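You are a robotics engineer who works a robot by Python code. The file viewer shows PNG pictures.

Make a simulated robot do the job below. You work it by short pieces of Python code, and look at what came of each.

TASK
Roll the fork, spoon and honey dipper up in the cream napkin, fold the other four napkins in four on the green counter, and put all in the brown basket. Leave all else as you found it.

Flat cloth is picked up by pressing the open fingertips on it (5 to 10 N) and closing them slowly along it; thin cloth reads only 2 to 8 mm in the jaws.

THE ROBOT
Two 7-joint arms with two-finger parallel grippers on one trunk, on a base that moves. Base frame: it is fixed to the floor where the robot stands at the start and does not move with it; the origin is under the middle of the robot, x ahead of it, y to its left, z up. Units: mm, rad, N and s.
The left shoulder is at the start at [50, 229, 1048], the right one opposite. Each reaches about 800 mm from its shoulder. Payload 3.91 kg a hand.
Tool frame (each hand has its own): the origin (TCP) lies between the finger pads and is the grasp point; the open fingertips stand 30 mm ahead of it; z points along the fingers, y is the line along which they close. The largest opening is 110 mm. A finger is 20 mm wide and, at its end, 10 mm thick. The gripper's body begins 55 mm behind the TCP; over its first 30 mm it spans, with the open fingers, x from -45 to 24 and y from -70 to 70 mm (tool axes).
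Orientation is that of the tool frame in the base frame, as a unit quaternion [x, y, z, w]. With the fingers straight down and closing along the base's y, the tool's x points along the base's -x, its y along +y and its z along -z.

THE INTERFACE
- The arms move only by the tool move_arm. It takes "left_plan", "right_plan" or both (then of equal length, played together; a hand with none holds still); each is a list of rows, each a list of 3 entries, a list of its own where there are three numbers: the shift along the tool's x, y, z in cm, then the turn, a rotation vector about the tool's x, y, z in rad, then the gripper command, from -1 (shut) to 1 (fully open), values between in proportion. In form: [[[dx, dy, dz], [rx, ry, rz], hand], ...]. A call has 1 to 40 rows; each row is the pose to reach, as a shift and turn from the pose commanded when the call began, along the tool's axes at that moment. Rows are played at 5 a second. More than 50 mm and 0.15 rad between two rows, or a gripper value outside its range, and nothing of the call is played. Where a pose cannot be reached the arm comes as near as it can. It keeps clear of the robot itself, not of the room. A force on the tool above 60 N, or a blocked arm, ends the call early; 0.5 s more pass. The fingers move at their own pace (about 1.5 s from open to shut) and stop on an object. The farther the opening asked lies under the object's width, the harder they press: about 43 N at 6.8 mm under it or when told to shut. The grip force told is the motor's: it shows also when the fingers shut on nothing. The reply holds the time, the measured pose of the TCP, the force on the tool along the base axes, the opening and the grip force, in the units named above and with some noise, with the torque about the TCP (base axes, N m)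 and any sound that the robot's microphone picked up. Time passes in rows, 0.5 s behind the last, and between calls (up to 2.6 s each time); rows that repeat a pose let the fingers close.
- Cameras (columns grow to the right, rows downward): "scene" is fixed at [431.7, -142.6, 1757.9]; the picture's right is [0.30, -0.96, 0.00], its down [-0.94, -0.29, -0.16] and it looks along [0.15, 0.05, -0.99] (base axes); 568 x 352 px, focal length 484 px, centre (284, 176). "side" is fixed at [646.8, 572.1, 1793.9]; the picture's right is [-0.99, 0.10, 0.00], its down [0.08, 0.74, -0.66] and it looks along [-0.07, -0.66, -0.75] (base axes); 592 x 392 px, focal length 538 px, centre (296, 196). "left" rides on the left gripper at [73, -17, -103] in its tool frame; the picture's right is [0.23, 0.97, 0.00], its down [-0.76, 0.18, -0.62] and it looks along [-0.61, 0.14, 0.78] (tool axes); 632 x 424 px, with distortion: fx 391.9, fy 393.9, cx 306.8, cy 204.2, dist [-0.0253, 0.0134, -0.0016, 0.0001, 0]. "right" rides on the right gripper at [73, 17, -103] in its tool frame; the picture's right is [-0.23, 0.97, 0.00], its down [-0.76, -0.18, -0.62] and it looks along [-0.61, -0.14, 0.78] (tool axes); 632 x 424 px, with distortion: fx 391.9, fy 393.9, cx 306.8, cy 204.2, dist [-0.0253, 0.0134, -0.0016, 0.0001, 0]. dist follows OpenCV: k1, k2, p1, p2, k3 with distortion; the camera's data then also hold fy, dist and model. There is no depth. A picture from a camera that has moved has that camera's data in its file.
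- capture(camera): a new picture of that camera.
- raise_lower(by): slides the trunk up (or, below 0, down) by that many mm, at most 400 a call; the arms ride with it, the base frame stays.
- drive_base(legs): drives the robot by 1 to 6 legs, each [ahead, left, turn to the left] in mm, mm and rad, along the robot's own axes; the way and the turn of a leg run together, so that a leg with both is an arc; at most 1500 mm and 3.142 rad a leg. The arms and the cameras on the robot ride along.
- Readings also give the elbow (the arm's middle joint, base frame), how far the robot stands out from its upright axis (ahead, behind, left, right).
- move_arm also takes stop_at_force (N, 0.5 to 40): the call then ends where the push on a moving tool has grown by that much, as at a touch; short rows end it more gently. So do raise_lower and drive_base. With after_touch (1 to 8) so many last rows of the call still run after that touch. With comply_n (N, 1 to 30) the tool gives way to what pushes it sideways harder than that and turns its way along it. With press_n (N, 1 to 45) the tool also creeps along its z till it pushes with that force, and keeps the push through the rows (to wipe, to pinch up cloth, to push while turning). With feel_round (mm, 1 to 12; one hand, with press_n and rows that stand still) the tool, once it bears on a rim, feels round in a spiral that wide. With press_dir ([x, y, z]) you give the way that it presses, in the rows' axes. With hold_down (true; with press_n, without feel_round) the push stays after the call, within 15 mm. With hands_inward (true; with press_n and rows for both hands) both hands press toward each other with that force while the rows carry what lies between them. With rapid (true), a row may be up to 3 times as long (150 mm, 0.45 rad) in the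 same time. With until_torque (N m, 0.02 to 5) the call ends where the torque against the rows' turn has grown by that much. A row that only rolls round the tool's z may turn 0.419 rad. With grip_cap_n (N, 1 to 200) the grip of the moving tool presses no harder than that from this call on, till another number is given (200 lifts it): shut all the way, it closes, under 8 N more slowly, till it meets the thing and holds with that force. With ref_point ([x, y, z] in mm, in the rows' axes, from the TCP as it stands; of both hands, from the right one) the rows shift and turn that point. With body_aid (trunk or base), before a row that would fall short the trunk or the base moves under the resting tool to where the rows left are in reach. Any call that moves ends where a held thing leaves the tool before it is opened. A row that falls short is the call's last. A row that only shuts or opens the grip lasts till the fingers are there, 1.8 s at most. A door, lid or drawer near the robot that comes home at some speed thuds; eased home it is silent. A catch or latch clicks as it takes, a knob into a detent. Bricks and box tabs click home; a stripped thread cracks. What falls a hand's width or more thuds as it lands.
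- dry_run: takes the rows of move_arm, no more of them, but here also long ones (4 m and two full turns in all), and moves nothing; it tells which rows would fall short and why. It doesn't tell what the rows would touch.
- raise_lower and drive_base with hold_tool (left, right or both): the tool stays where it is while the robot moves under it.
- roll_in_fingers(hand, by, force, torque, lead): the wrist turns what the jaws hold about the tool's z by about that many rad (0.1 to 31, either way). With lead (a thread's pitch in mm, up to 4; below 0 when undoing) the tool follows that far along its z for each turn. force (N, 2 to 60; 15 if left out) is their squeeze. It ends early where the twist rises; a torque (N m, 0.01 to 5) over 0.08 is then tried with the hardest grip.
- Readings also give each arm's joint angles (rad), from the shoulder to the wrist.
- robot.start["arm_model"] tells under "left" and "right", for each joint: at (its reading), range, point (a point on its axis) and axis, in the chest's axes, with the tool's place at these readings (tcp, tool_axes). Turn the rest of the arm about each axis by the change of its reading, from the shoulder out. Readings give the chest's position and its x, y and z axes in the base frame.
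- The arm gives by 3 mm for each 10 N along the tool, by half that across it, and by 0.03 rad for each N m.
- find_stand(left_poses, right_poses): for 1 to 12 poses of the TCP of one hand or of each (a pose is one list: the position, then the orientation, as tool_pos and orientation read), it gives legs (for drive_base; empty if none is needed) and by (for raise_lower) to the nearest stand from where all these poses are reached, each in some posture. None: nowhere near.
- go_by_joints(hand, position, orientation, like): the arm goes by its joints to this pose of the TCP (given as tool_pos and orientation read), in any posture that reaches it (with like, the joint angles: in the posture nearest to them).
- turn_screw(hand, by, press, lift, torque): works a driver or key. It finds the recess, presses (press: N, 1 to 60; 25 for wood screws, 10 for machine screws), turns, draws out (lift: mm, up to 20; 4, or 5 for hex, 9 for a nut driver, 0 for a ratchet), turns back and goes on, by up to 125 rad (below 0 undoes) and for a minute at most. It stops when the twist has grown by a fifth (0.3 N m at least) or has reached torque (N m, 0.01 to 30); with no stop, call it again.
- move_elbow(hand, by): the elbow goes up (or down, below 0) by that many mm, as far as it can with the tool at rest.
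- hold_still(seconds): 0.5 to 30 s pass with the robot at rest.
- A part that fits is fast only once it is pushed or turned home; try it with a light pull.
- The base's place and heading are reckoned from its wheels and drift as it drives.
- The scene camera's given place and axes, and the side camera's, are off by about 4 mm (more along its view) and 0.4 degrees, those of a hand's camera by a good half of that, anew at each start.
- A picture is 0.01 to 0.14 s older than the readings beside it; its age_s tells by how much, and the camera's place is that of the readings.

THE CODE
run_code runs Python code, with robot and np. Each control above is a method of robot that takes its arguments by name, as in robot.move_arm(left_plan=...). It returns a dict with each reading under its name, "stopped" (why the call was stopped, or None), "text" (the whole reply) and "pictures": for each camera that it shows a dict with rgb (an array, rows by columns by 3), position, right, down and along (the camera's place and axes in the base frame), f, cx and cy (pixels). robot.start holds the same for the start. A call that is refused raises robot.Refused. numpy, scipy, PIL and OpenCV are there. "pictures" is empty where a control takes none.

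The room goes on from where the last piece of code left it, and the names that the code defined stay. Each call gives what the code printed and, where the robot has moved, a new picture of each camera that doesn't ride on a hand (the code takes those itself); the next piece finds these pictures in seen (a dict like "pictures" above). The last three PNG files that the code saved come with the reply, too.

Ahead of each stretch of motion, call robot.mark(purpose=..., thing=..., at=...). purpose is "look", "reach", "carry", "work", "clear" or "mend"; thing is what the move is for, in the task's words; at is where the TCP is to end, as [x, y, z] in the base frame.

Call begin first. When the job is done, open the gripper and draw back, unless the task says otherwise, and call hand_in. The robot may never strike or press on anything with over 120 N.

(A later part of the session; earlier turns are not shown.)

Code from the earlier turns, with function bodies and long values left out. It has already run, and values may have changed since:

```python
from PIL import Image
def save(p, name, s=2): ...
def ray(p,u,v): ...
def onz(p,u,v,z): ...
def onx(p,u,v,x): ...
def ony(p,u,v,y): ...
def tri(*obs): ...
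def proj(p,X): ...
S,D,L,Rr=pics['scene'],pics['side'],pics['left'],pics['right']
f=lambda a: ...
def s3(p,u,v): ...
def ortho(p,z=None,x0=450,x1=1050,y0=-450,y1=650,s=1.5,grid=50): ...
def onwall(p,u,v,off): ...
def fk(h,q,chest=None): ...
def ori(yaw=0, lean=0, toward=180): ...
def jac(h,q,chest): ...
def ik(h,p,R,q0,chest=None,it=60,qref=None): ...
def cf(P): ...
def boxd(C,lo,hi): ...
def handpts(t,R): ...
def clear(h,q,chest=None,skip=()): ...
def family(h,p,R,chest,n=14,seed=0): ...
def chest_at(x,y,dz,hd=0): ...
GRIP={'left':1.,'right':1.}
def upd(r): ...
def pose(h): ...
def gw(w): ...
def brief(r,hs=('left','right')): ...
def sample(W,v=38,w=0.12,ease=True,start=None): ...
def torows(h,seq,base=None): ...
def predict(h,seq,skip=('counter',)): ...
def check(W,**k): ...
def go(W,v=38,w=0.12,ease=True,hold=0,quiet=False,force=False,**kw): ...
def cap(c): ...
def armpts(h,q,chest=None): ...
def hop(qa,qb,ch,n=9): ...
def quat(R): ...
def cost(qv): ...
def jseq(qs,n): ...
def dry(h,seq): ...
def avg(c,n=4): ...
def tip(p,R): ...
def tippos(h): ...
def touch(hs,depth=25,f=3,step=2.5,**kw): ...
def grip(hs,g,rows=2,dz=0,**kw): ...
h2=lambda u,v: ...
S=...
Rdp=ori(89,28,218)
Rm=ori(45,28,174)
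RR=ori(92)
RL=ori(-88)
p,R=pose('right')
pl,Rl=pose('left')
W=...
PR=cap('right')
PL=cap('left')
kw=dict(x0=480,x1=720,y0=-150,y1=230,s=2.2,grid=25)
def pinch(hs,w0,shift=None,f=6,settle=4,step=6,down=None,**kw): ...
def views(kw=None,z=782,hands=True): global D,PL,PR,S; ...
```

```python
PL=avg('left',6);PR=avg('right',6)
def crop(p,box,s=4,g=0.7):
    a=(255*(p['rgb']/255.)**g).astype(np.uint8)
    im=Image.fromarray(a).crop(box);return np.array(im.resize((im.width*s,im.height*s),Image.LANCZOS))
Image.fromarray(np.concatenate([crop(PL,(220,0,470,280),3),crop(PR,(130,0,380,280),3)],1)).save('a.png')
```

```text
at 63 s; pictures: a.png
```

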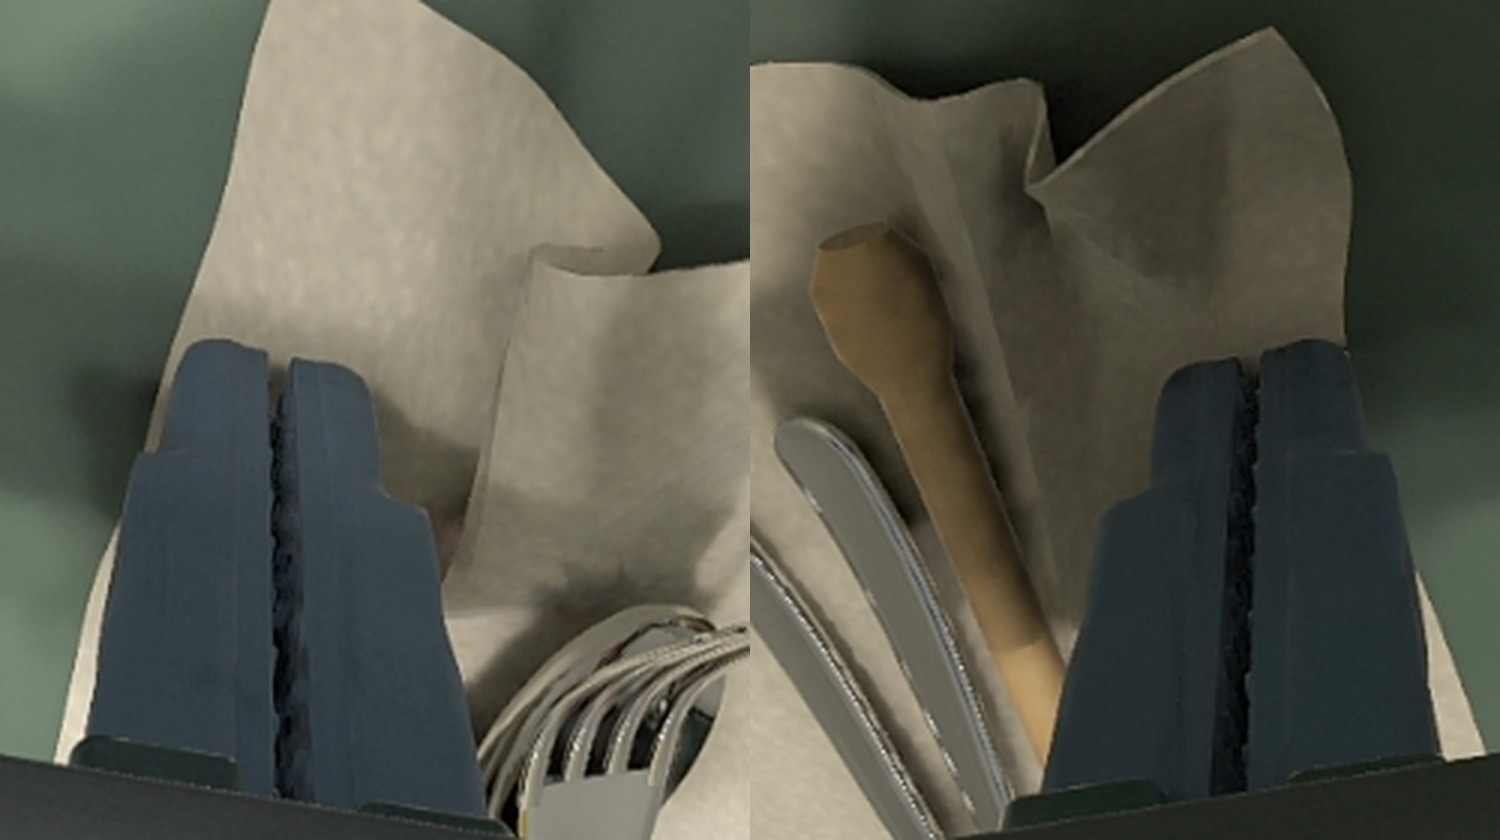

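```python
robot.mark(purpose='work',thing='cream napkin',at=tip([585,-50,820],RR).tolist())
r=go({'right':[(tip([580,-50,815],RR),RR)],'left':[(tip([575,134,819],RL),RL)]},v=14)
views()
```

```text
t 64.5 stopped None
  right [581.1 -51.2 842.8] z [-0.01 -0.   -1.  ] F [-0.1, 0.3, 0.1] open 0.0 gf 33.5 el [ 413. -297.  995.] q [ 0.73  0.59 -1.11  1.96  0.92 -1.74 -0.58] (37, 'frame', 'upper')
  left [576.4 134.8 846.5] z [-0.  0. -1.] F [0.3, -0.3, -0.4] open 1.6 gf 42.8 el [ 601.  416. 1140.] q [ 1.43  0.44 -1.94  1.97  1.27 -1.24  0.19] (210, 'rail', 'upper')
  * left joints allow a turn about the tool's z of [3.142, -3.316]
  * right joints allow a turn about the tool's z of [3.84, -2.618]
at 65 s; pictures: scene, side, a.png, b.png
```

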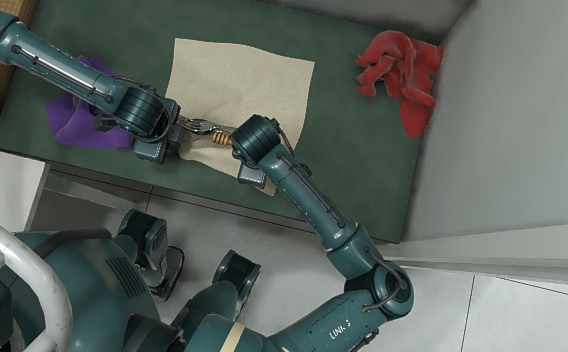

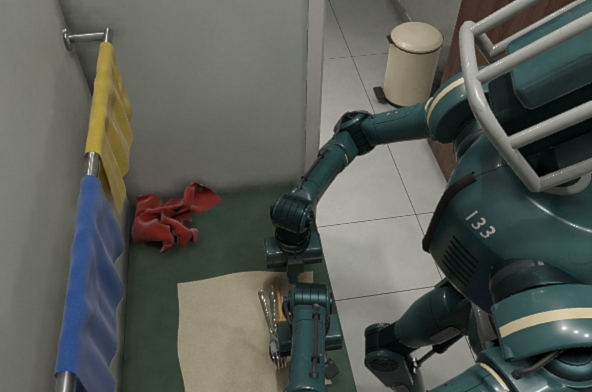

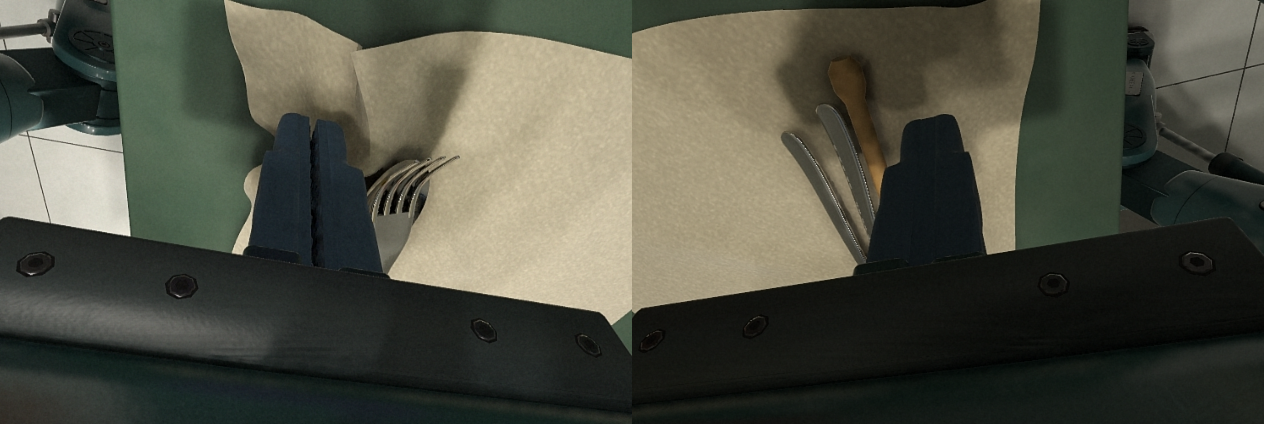

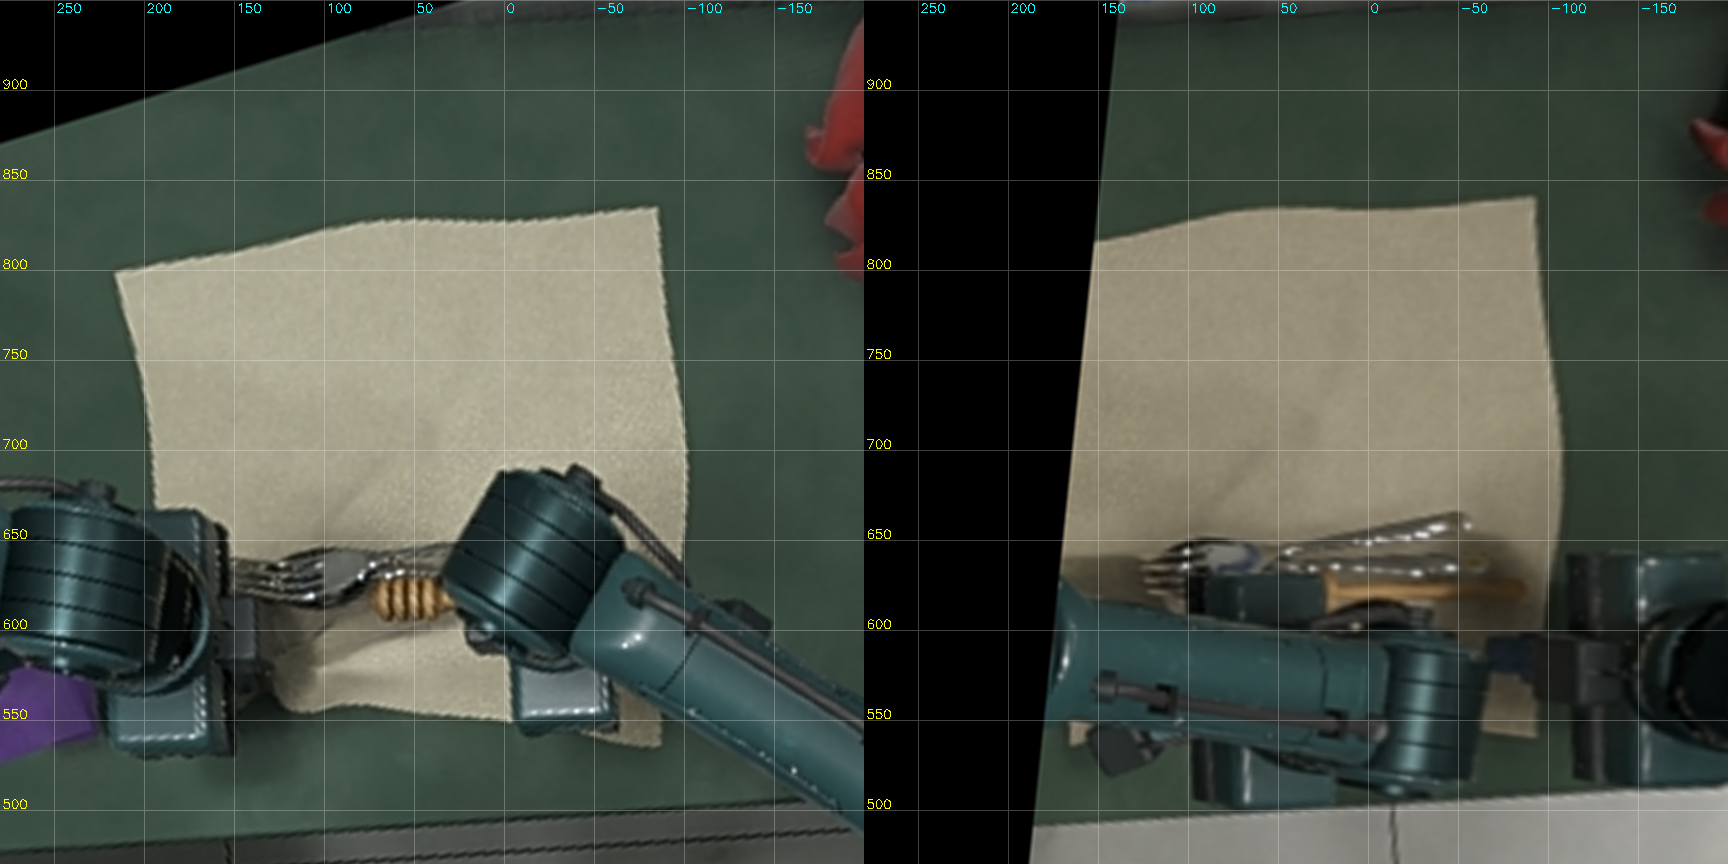

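```python
print(onz(PR,1037-632,20,780).round(),onz(PR,1022-632,110,780).round(),onz(PR,1016-632,200,780).round(), 'dipper',onz(PR,868-632,140,788).round())
robot.mark(purpose='mend',thing='cream napkin',at=tip([572,-50,780],RR).tolist())
r=go({'right':[(tip([573,-50,800],RR),RR,gw(46)),(tip([572,-50,783],RR),RR)]},v=10,hold=1)
A=cap('right')
p,R=pose('right')
seq=[(p,R,gw(46))]*4+[(p,R,gw(w)) for w in(42,38,34,30,26,22)]
r=upd(robot.move_arm(right_plan=torows('right',seq),press_n=7));GRIP['right']=gw(22);brief(r,['right'])
B=cap('right')
Image.fromarray(np.concatenate([crop(A,(130,0,430,280),3),crop(B,(130,0,430,280),3)],1)).save('a.png')
```

```text
[537. -80. 780.] [545. -43. 780.] [552.   9. 780.] dipper [615. -46. 788.]
t 66.0 stopped None
  right [571.4 -49.7 812.3] z [ 0.  0. -1.] F [-0.1, 0.1, 0.2] open 45.3 gf 0.1 el [ 401. -298.  985.] q [ 0.68  0.6  -1.15  1.94  0.85 -1.67 -0.58] (46, 'frame', 'upper')
  * right joints allow a turn about the tool's z of [4.014, -2.618]
t 69.4 stopped None
  right [571.5 -49.7 809.3] z [ 0.  0. -1.] F [-1.0, 1.0, 4.5] open 20.5 gf 0.2 el [ 401. -297.  985.] q [ 0.67  0.6  -1.15  1.93  0.85 -1.66 -0.59] (47, 'frame', 'upper')
  * left_mean force [0.24, -0.25, -0.37]
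  * right_mean force [-1.46, -0.01, 6.46]
  * right joints allow a turn about the tool's z of [4.189, -2.618]
at 69 s; pictures: scene, side, a.png
```

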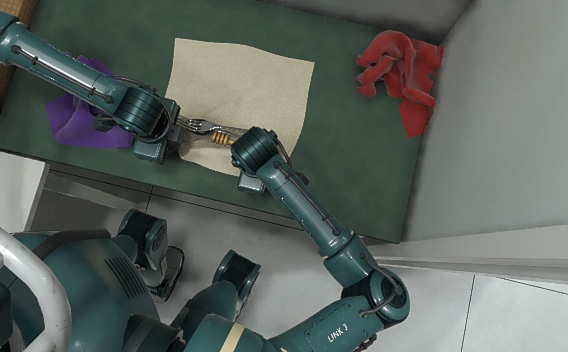

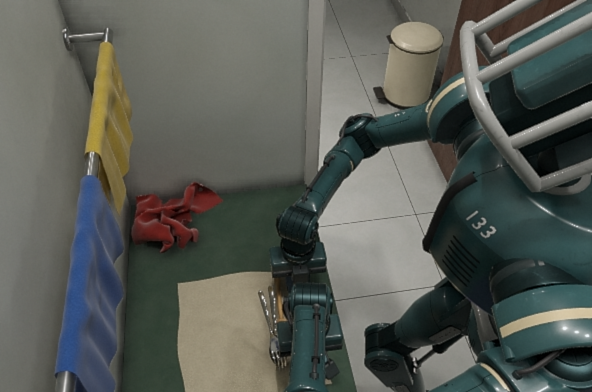

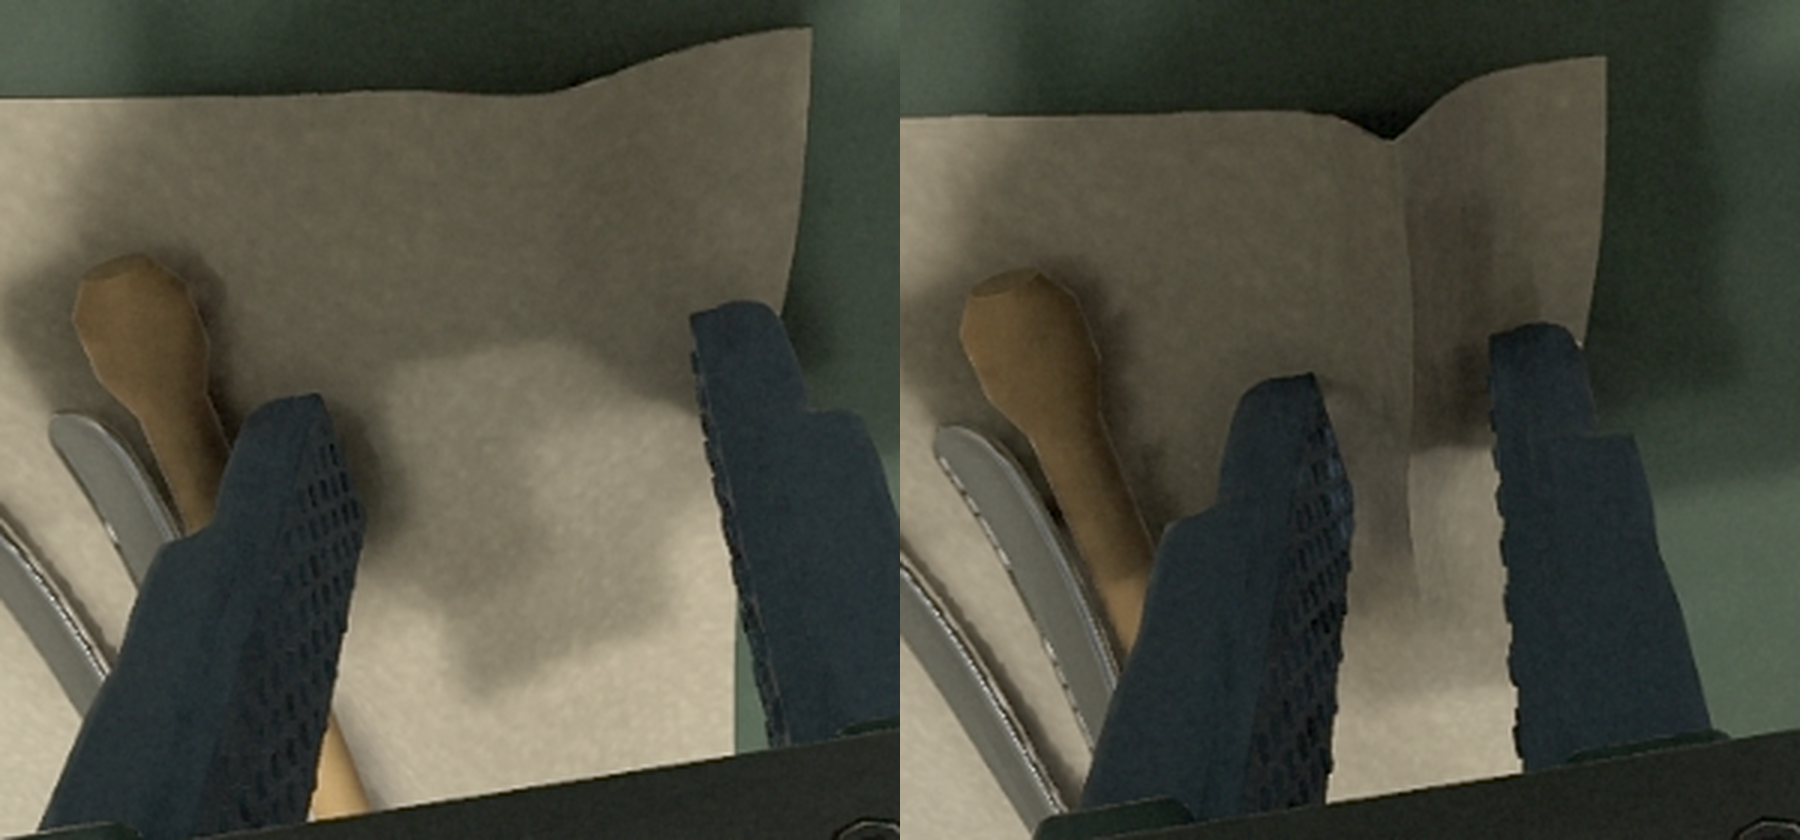

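```python
p,R=pose('right')
seq=[(p,R,gw(w)) for w in(16,12,0,0,0)]
r=upd(robot.move_arm(right_plan=torows('right',seq),press_n=6));GRIP['right']=-1;brief(r,['right','left'])
B=cap('right');A=cap('left')
Image.fromarray(np.concatenate([crop(A,(180,0,480,280),3),crop(B,(130,0,430,280),3)],1)).save('a.png')
```

```text
t 71.4 stopped None
  right [572.4 -49.1 809.4] z [ 0. -0. -1.] F [-1.3, -0.6, 7.9] open 1.9 gf 42.8 el [ 401. -297.  985.] q [ 0.67  0.59 -1.15  1.93  0.84 -1.66 -0.59] (47, 'frame', 'upper')
  left [576.1 134.9 846.6] z [-0.  0. -1.] F [0.1, -0.2, -0.2] open 1.6 gf 43.2 el [ 601.  416. 1140.] q [ 1.43  0.44 -1.94  1.97  1.27 -1.24  0.19] (210, 'rail', 'upper')
  * left_mean force [0.18, -0.15, -0.31]
  * right_mean force [-1.08, 0.15, 6.13]
  * right joints allow a turn about the tool's z of [4.189, -2.618]
at 72 s; pictures: scene, side, a.png
```

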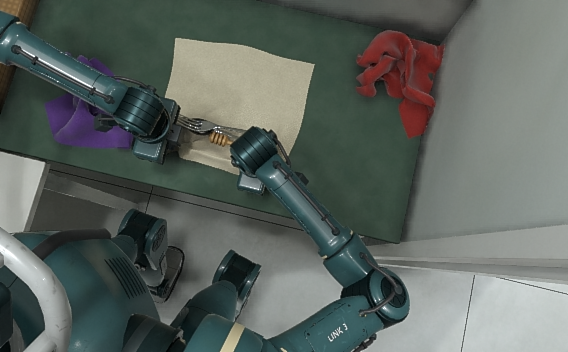

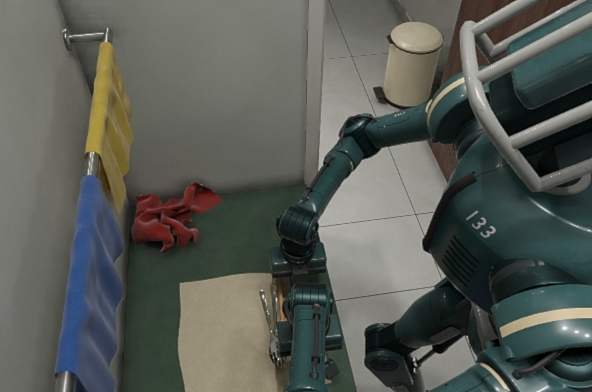

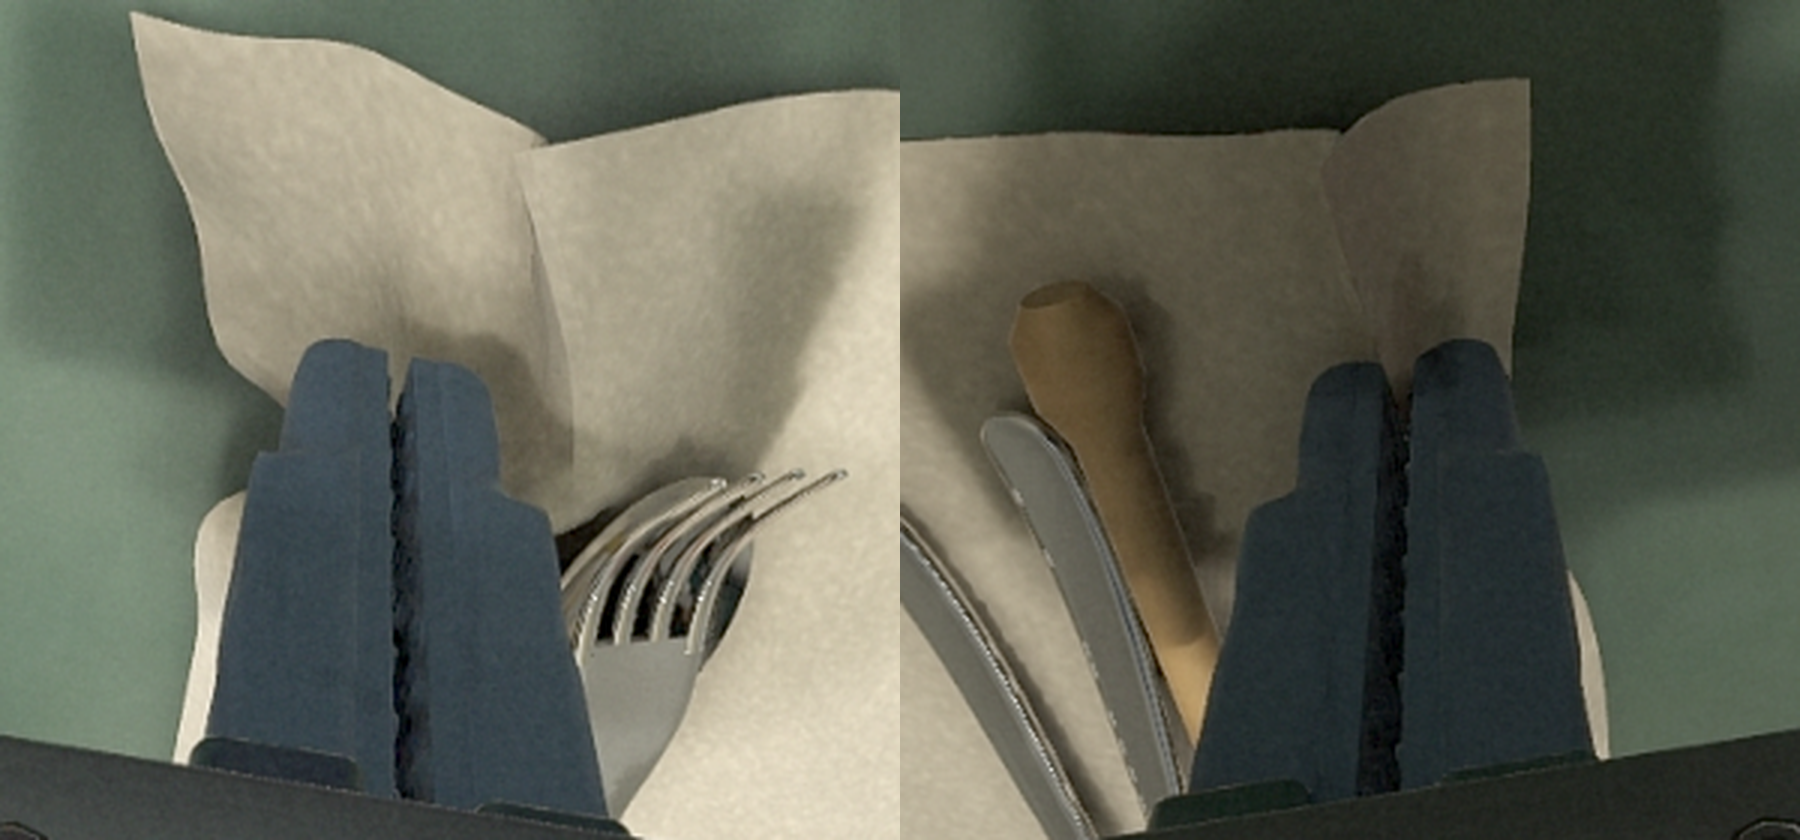

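```python
ZL=783.;ZR=778.8
def tl(x,y,h,R): return (tip([x,y,ZL+h],R),R)
def tr(x,y,h,R): return (tip([x,y,ZR+h],R),R)
robot.mark(purpose='work',thing='cream napkin',at=tr(668,-50,20,RR)[0].tolist())
W={'right':[tr(577,-50,32,RR),tr(602,-50,50,RR),tr(640,-50,42,RR),tr(668,-50,22,RR)],
   'left':[tl(580,134,38,RL),tl(600,134,52,RL),tl(637,134,46,RL),tl(666,134,26,RL)]}
r=go(W,v=12)
views()
```

```text
t 74.6 stopped None
  right [667.5 -50.4 828.9] z [ 0.01 -0.   -1.  ] F [-0.3, 0.2, 0.2] open 1.9 gf 42.9 el [ 453. -262. 1003.] q [ 0.84  0.44 -1.1   1.59  0.92 -1.66 -0.77] (44, 'frame', 'upper')
  left [666.4 134.1 838.4] z [-0.  0. -1.] F [-0.3, 0.1, 0.4] open 1.6 gf 43.1 el [ 604.  406. 1140.] q [ 1.43  0.41 -1.9   1.65  1.4  -1.2  -0.12] (191, 'back', 'hand')
  * left joints allow a turn about the tool's z of [2.793, -3.142]
  * right joints allow a turn about the tool's z of [4.363, -2.269]
at 75 s; pictures: scene, side, a.png, b.png
```

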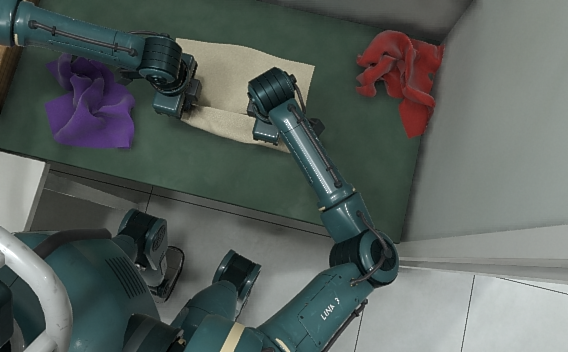

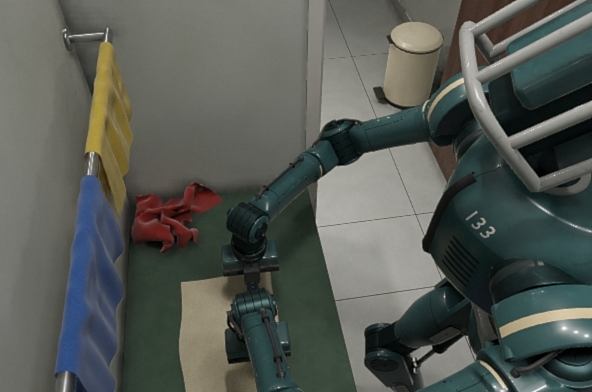

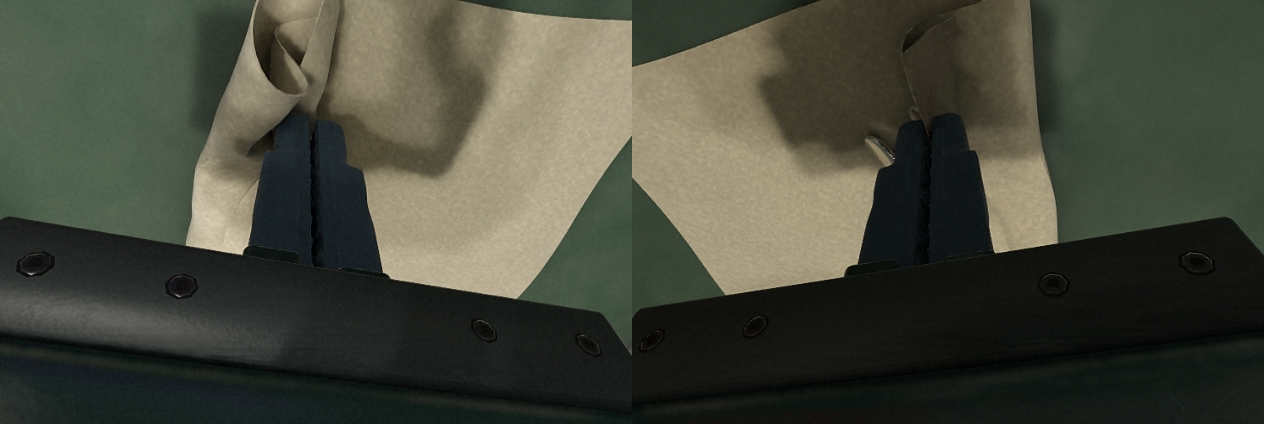

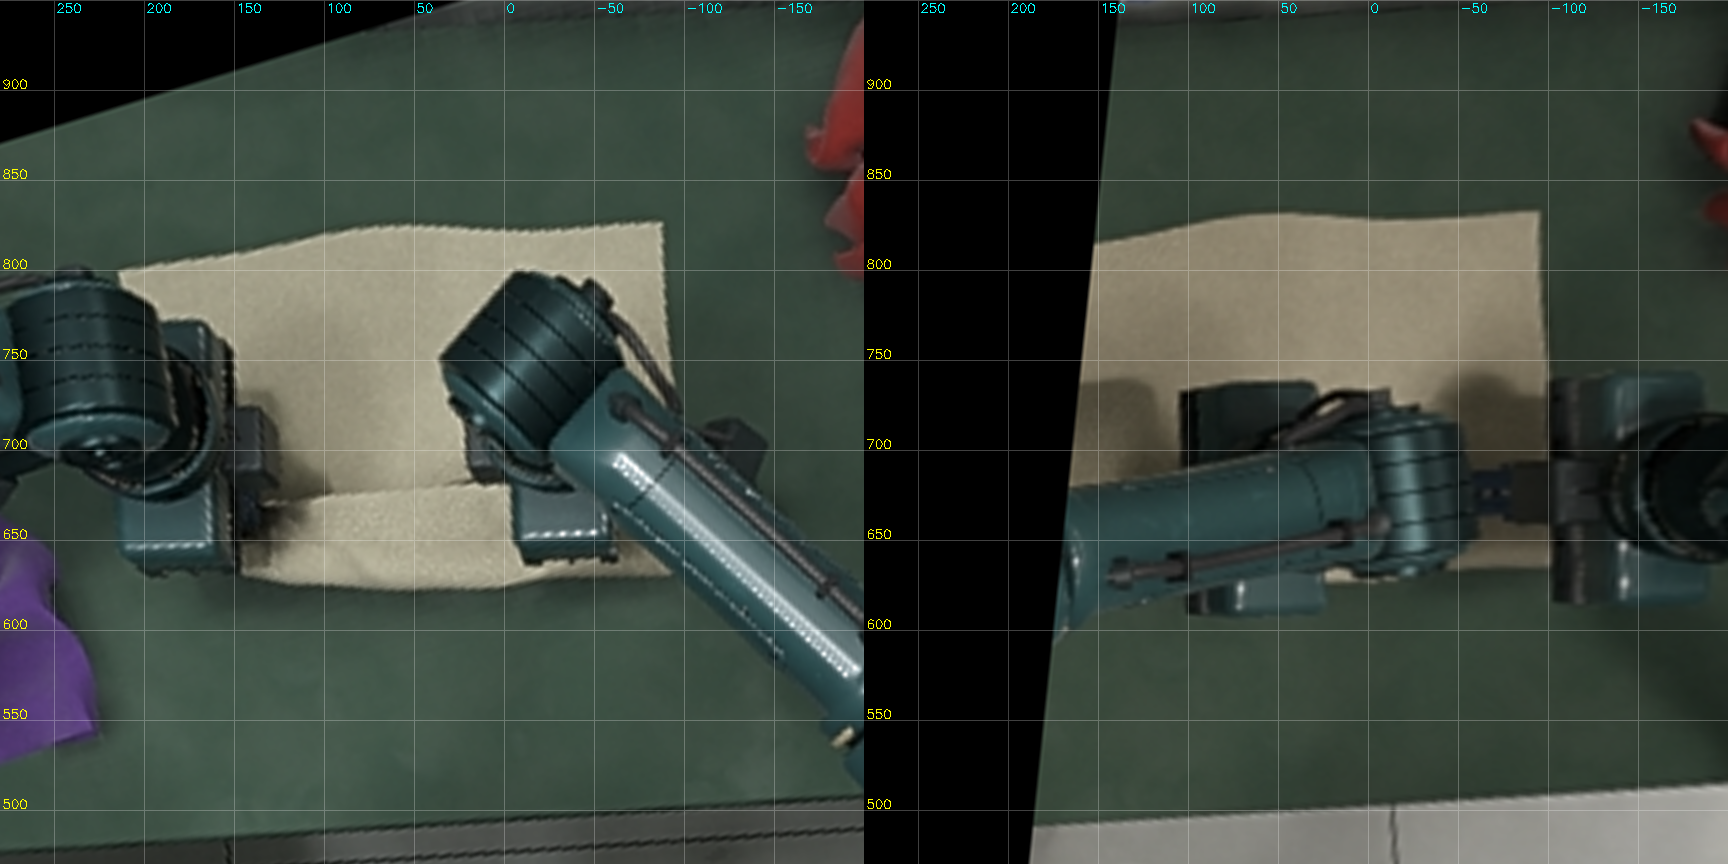

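```python
robot.mark(purpose='work',thing='cream napkin',at=tr(690,-50,5,RR)[0].tolist())
W={'right':[tr(688,-50,22,RR),tr(700,-50,10,RR),tr(692,-50,4,RR)],
   'left':[tl(680,134,25,RL),tl(690,134,13,RL),tl(686,134,6,RL)]}
r=go(W,v=9)
views()
```

```text
t 76.6 stopped None
  right [692.1 -50.2 812. ] z [-0. -0. -1.] F [0.3, 0.2, 0.8] open 1.9 gf 43.2 el [ 465. -245. 1004.] q [ 0.87  0.38 -1.11  1.43  0.91 -1.61 -0.84] (58, 'frame', 'upper')
  left [686.1 134.3 819.1] z [-0.  0. -1.] F [0.2, -0.1, 1.0] open 1.6 gf 42.2 el [ 603.  398. 1127.] q [ 1.38  0.38 -1.89  1.53  1.4  -1.18 -0.2 ] (172, 'back', 'hand')
  * left joints allow a turn about the tool's z of [2.793, -3.316]
  * right joints allow a turn about the tool's z of [4.538, -2.269]
at 77 s; pictures: scene, side, a.png, b.png
```

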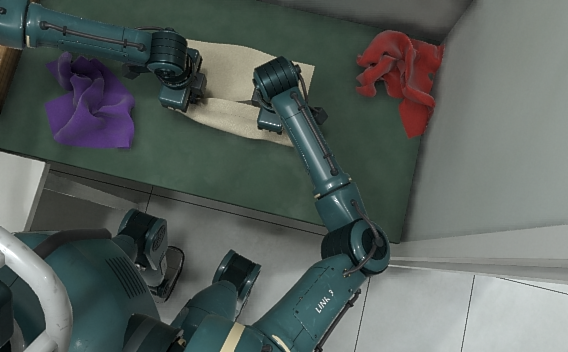

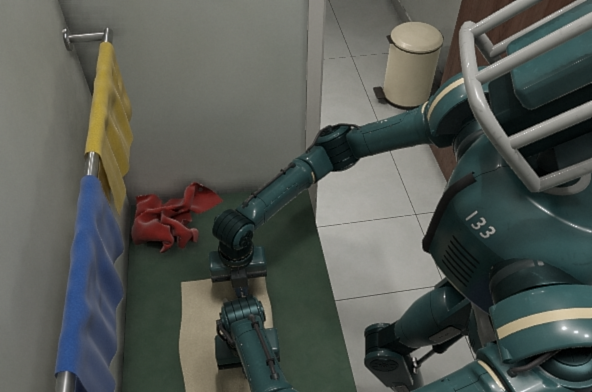

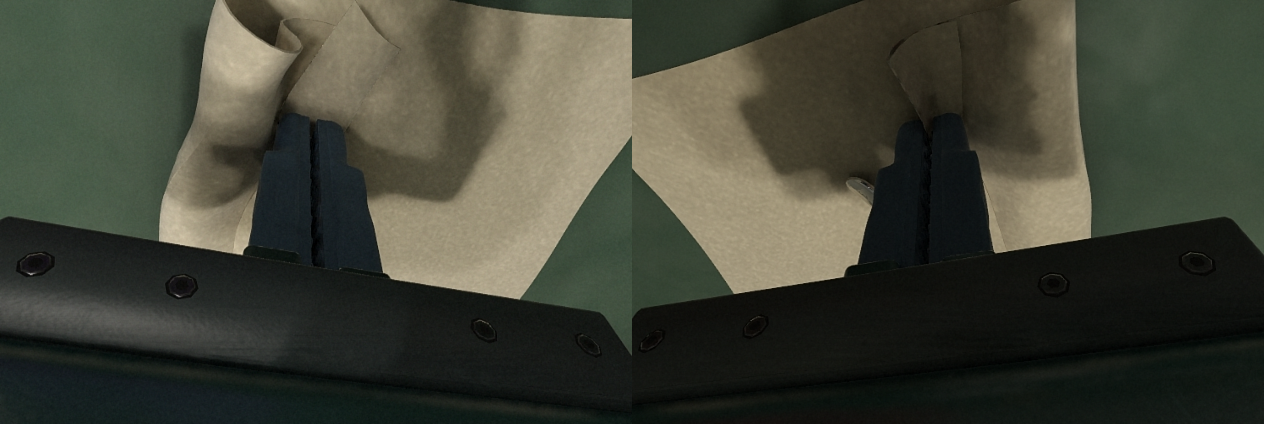

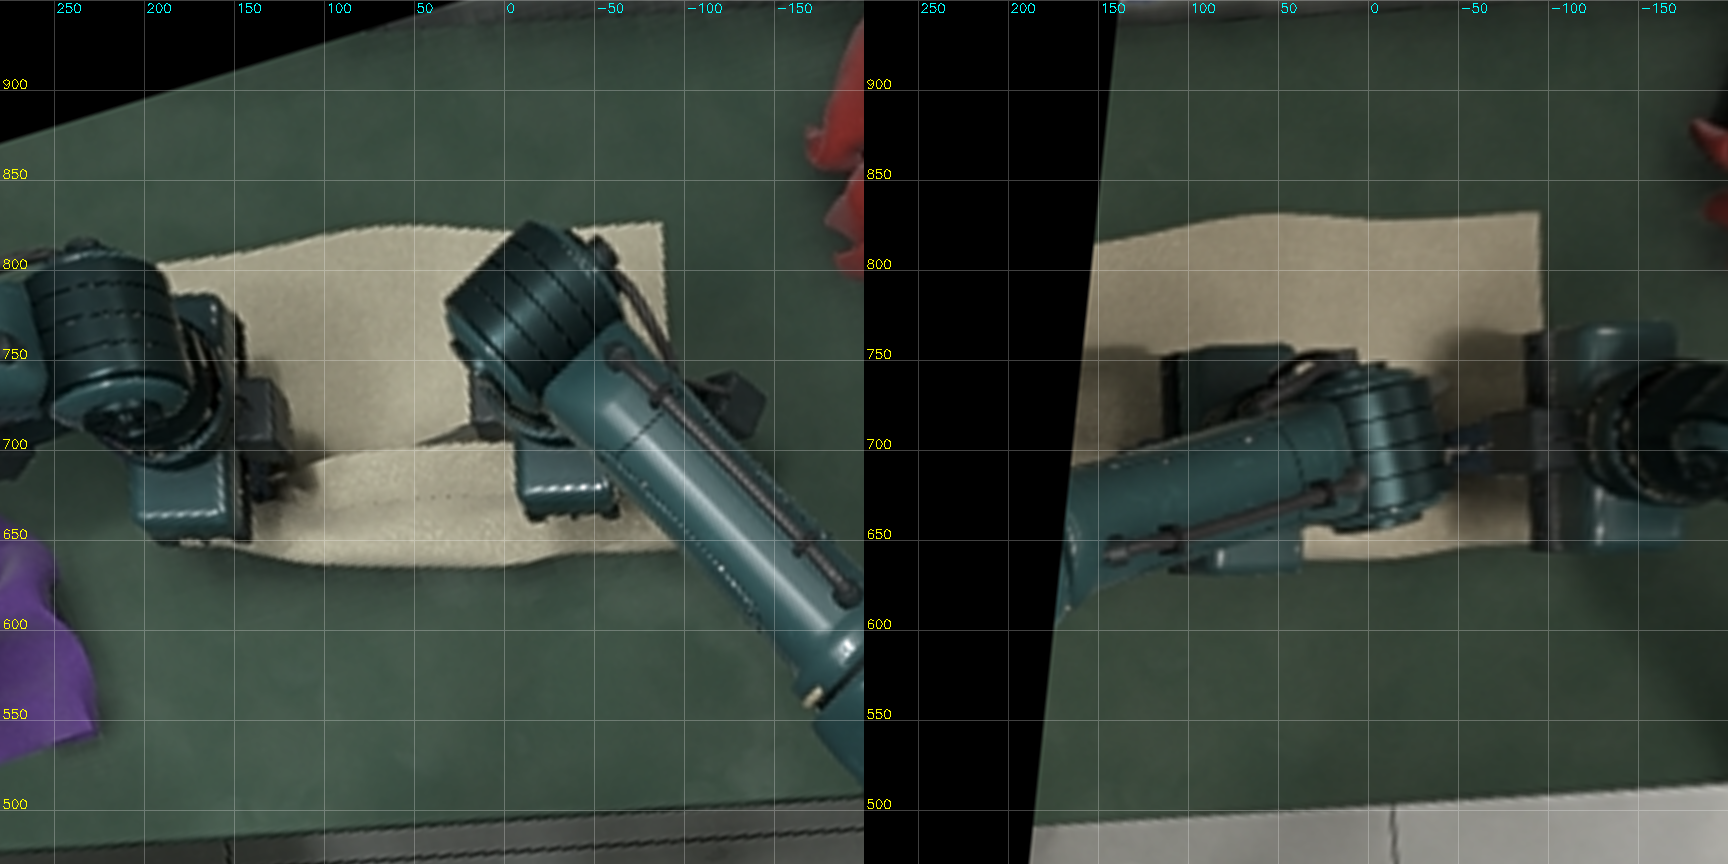

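```python
print('fork handle',onz(PR,218,182,782).round(),onz(PR,238,202,784).round())
robot.mark(purpose='mend',thing='fork',at=tr(735,-48,4,RR)[0].tolist())
W={'right':[tr(695,-50,20,RR),tr(715,-49,24,RR),tr(736,-47,18,RR)]}
r=go(W,v=10)
views()
```

```text
fork handle [732. -40. 782.] [726. -30. 784.]
t 78.8 stopped None
  right [735.8 -47.2 827.4] z [-0.    0.01 -1.  ] F [-0.4, 0.8, 0.1] open 1.9 gf 42.8 el [ 489. -221. 1020.] q [ 0.95  0.29 -1.09  1.23  0.94 -1.6  -0.94] (80, 'frame', 'upper')
  * right joints allow a turn about the tool's z of [4.538, -2.094]
at 79 s; pictures: scene, side, a.png, b.png
```

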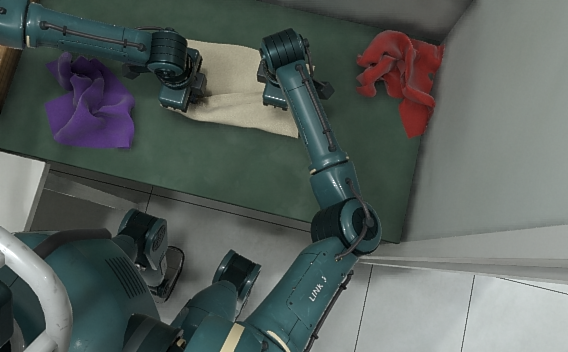

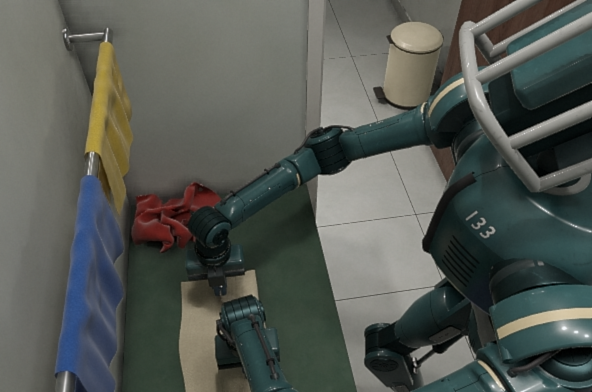

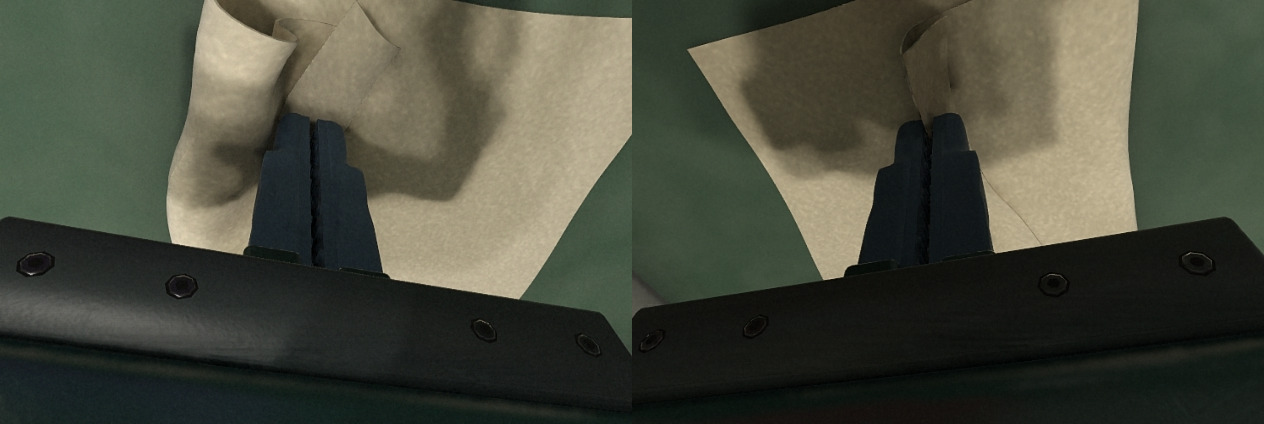

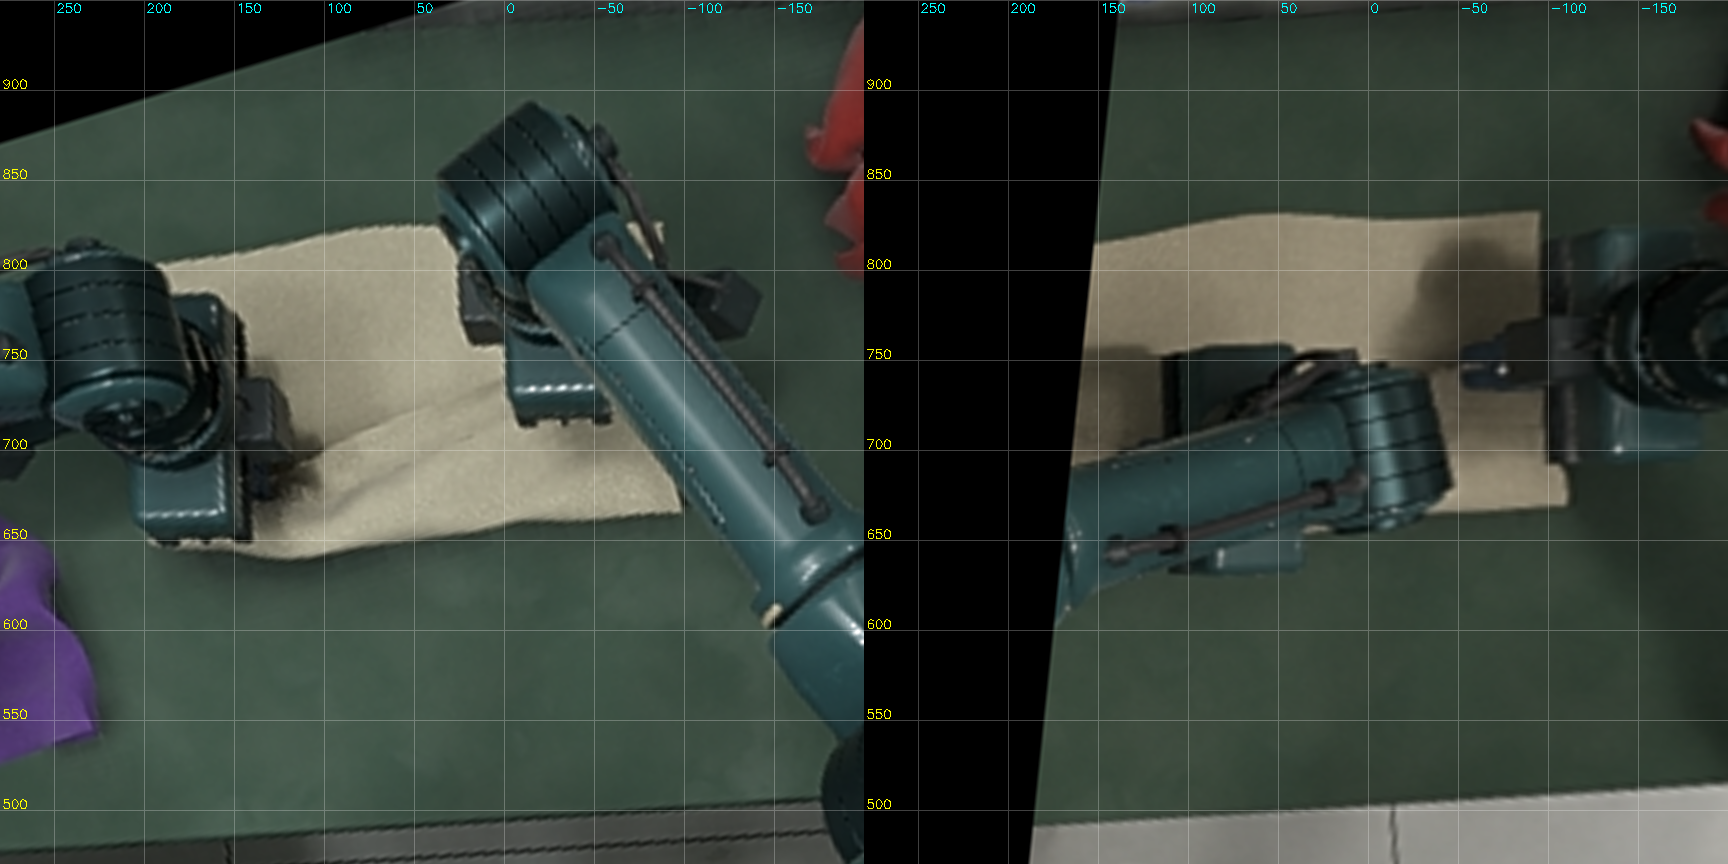

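```python
robot.mark(purpose='mend',thing='fork',at=tr(712,-32,3,RR)[0].tolist())
W={'right':[tr(754,-33,15,RR),tr(757,-28,3,RR)]}
r=go(W,v=9)
A=cap('right')
W={'right':[tr(712,-30,3,RR)]}
r=go(W,v=8)
views()
Image.fromarray(np.concatenate([crop(A,(100,0,500,280),2),crop(PR,(100,0,500,280),2)],1)).save('c.png')
```

```text
t 80.4 stopped None
  right [757.  -27.7 811.4] z [ 0. -0. -1.] F [0.0, 0.0, 0.8] open 1.9 gf 43.2 el [ 503. -188. 1024.] q [ 0.98  0.18 -1.11  1.04  0.91 -1.54 -0.99] (110, 'back', 'hand')
  * right joints allow a turn about the tool's z of [4.538, -2.094]
t 82.3 stopped None
  right [712.1 -31.1 812.2] z [ 0.  0. -1.] F [0.7, 0.1, 0.8] open 1.9 gf 43.2 el [ 479. -221. 1006.] q [ 0.9   0.3  -1.11  1.32  0.9  -1.6  -0.86] (81, 'frame', 'upper')
  * right joints allow a turn about the tool's z of [4.538, -2.269]
at 82 s; pictures: scene, side, a.png, b.png, c.png
```

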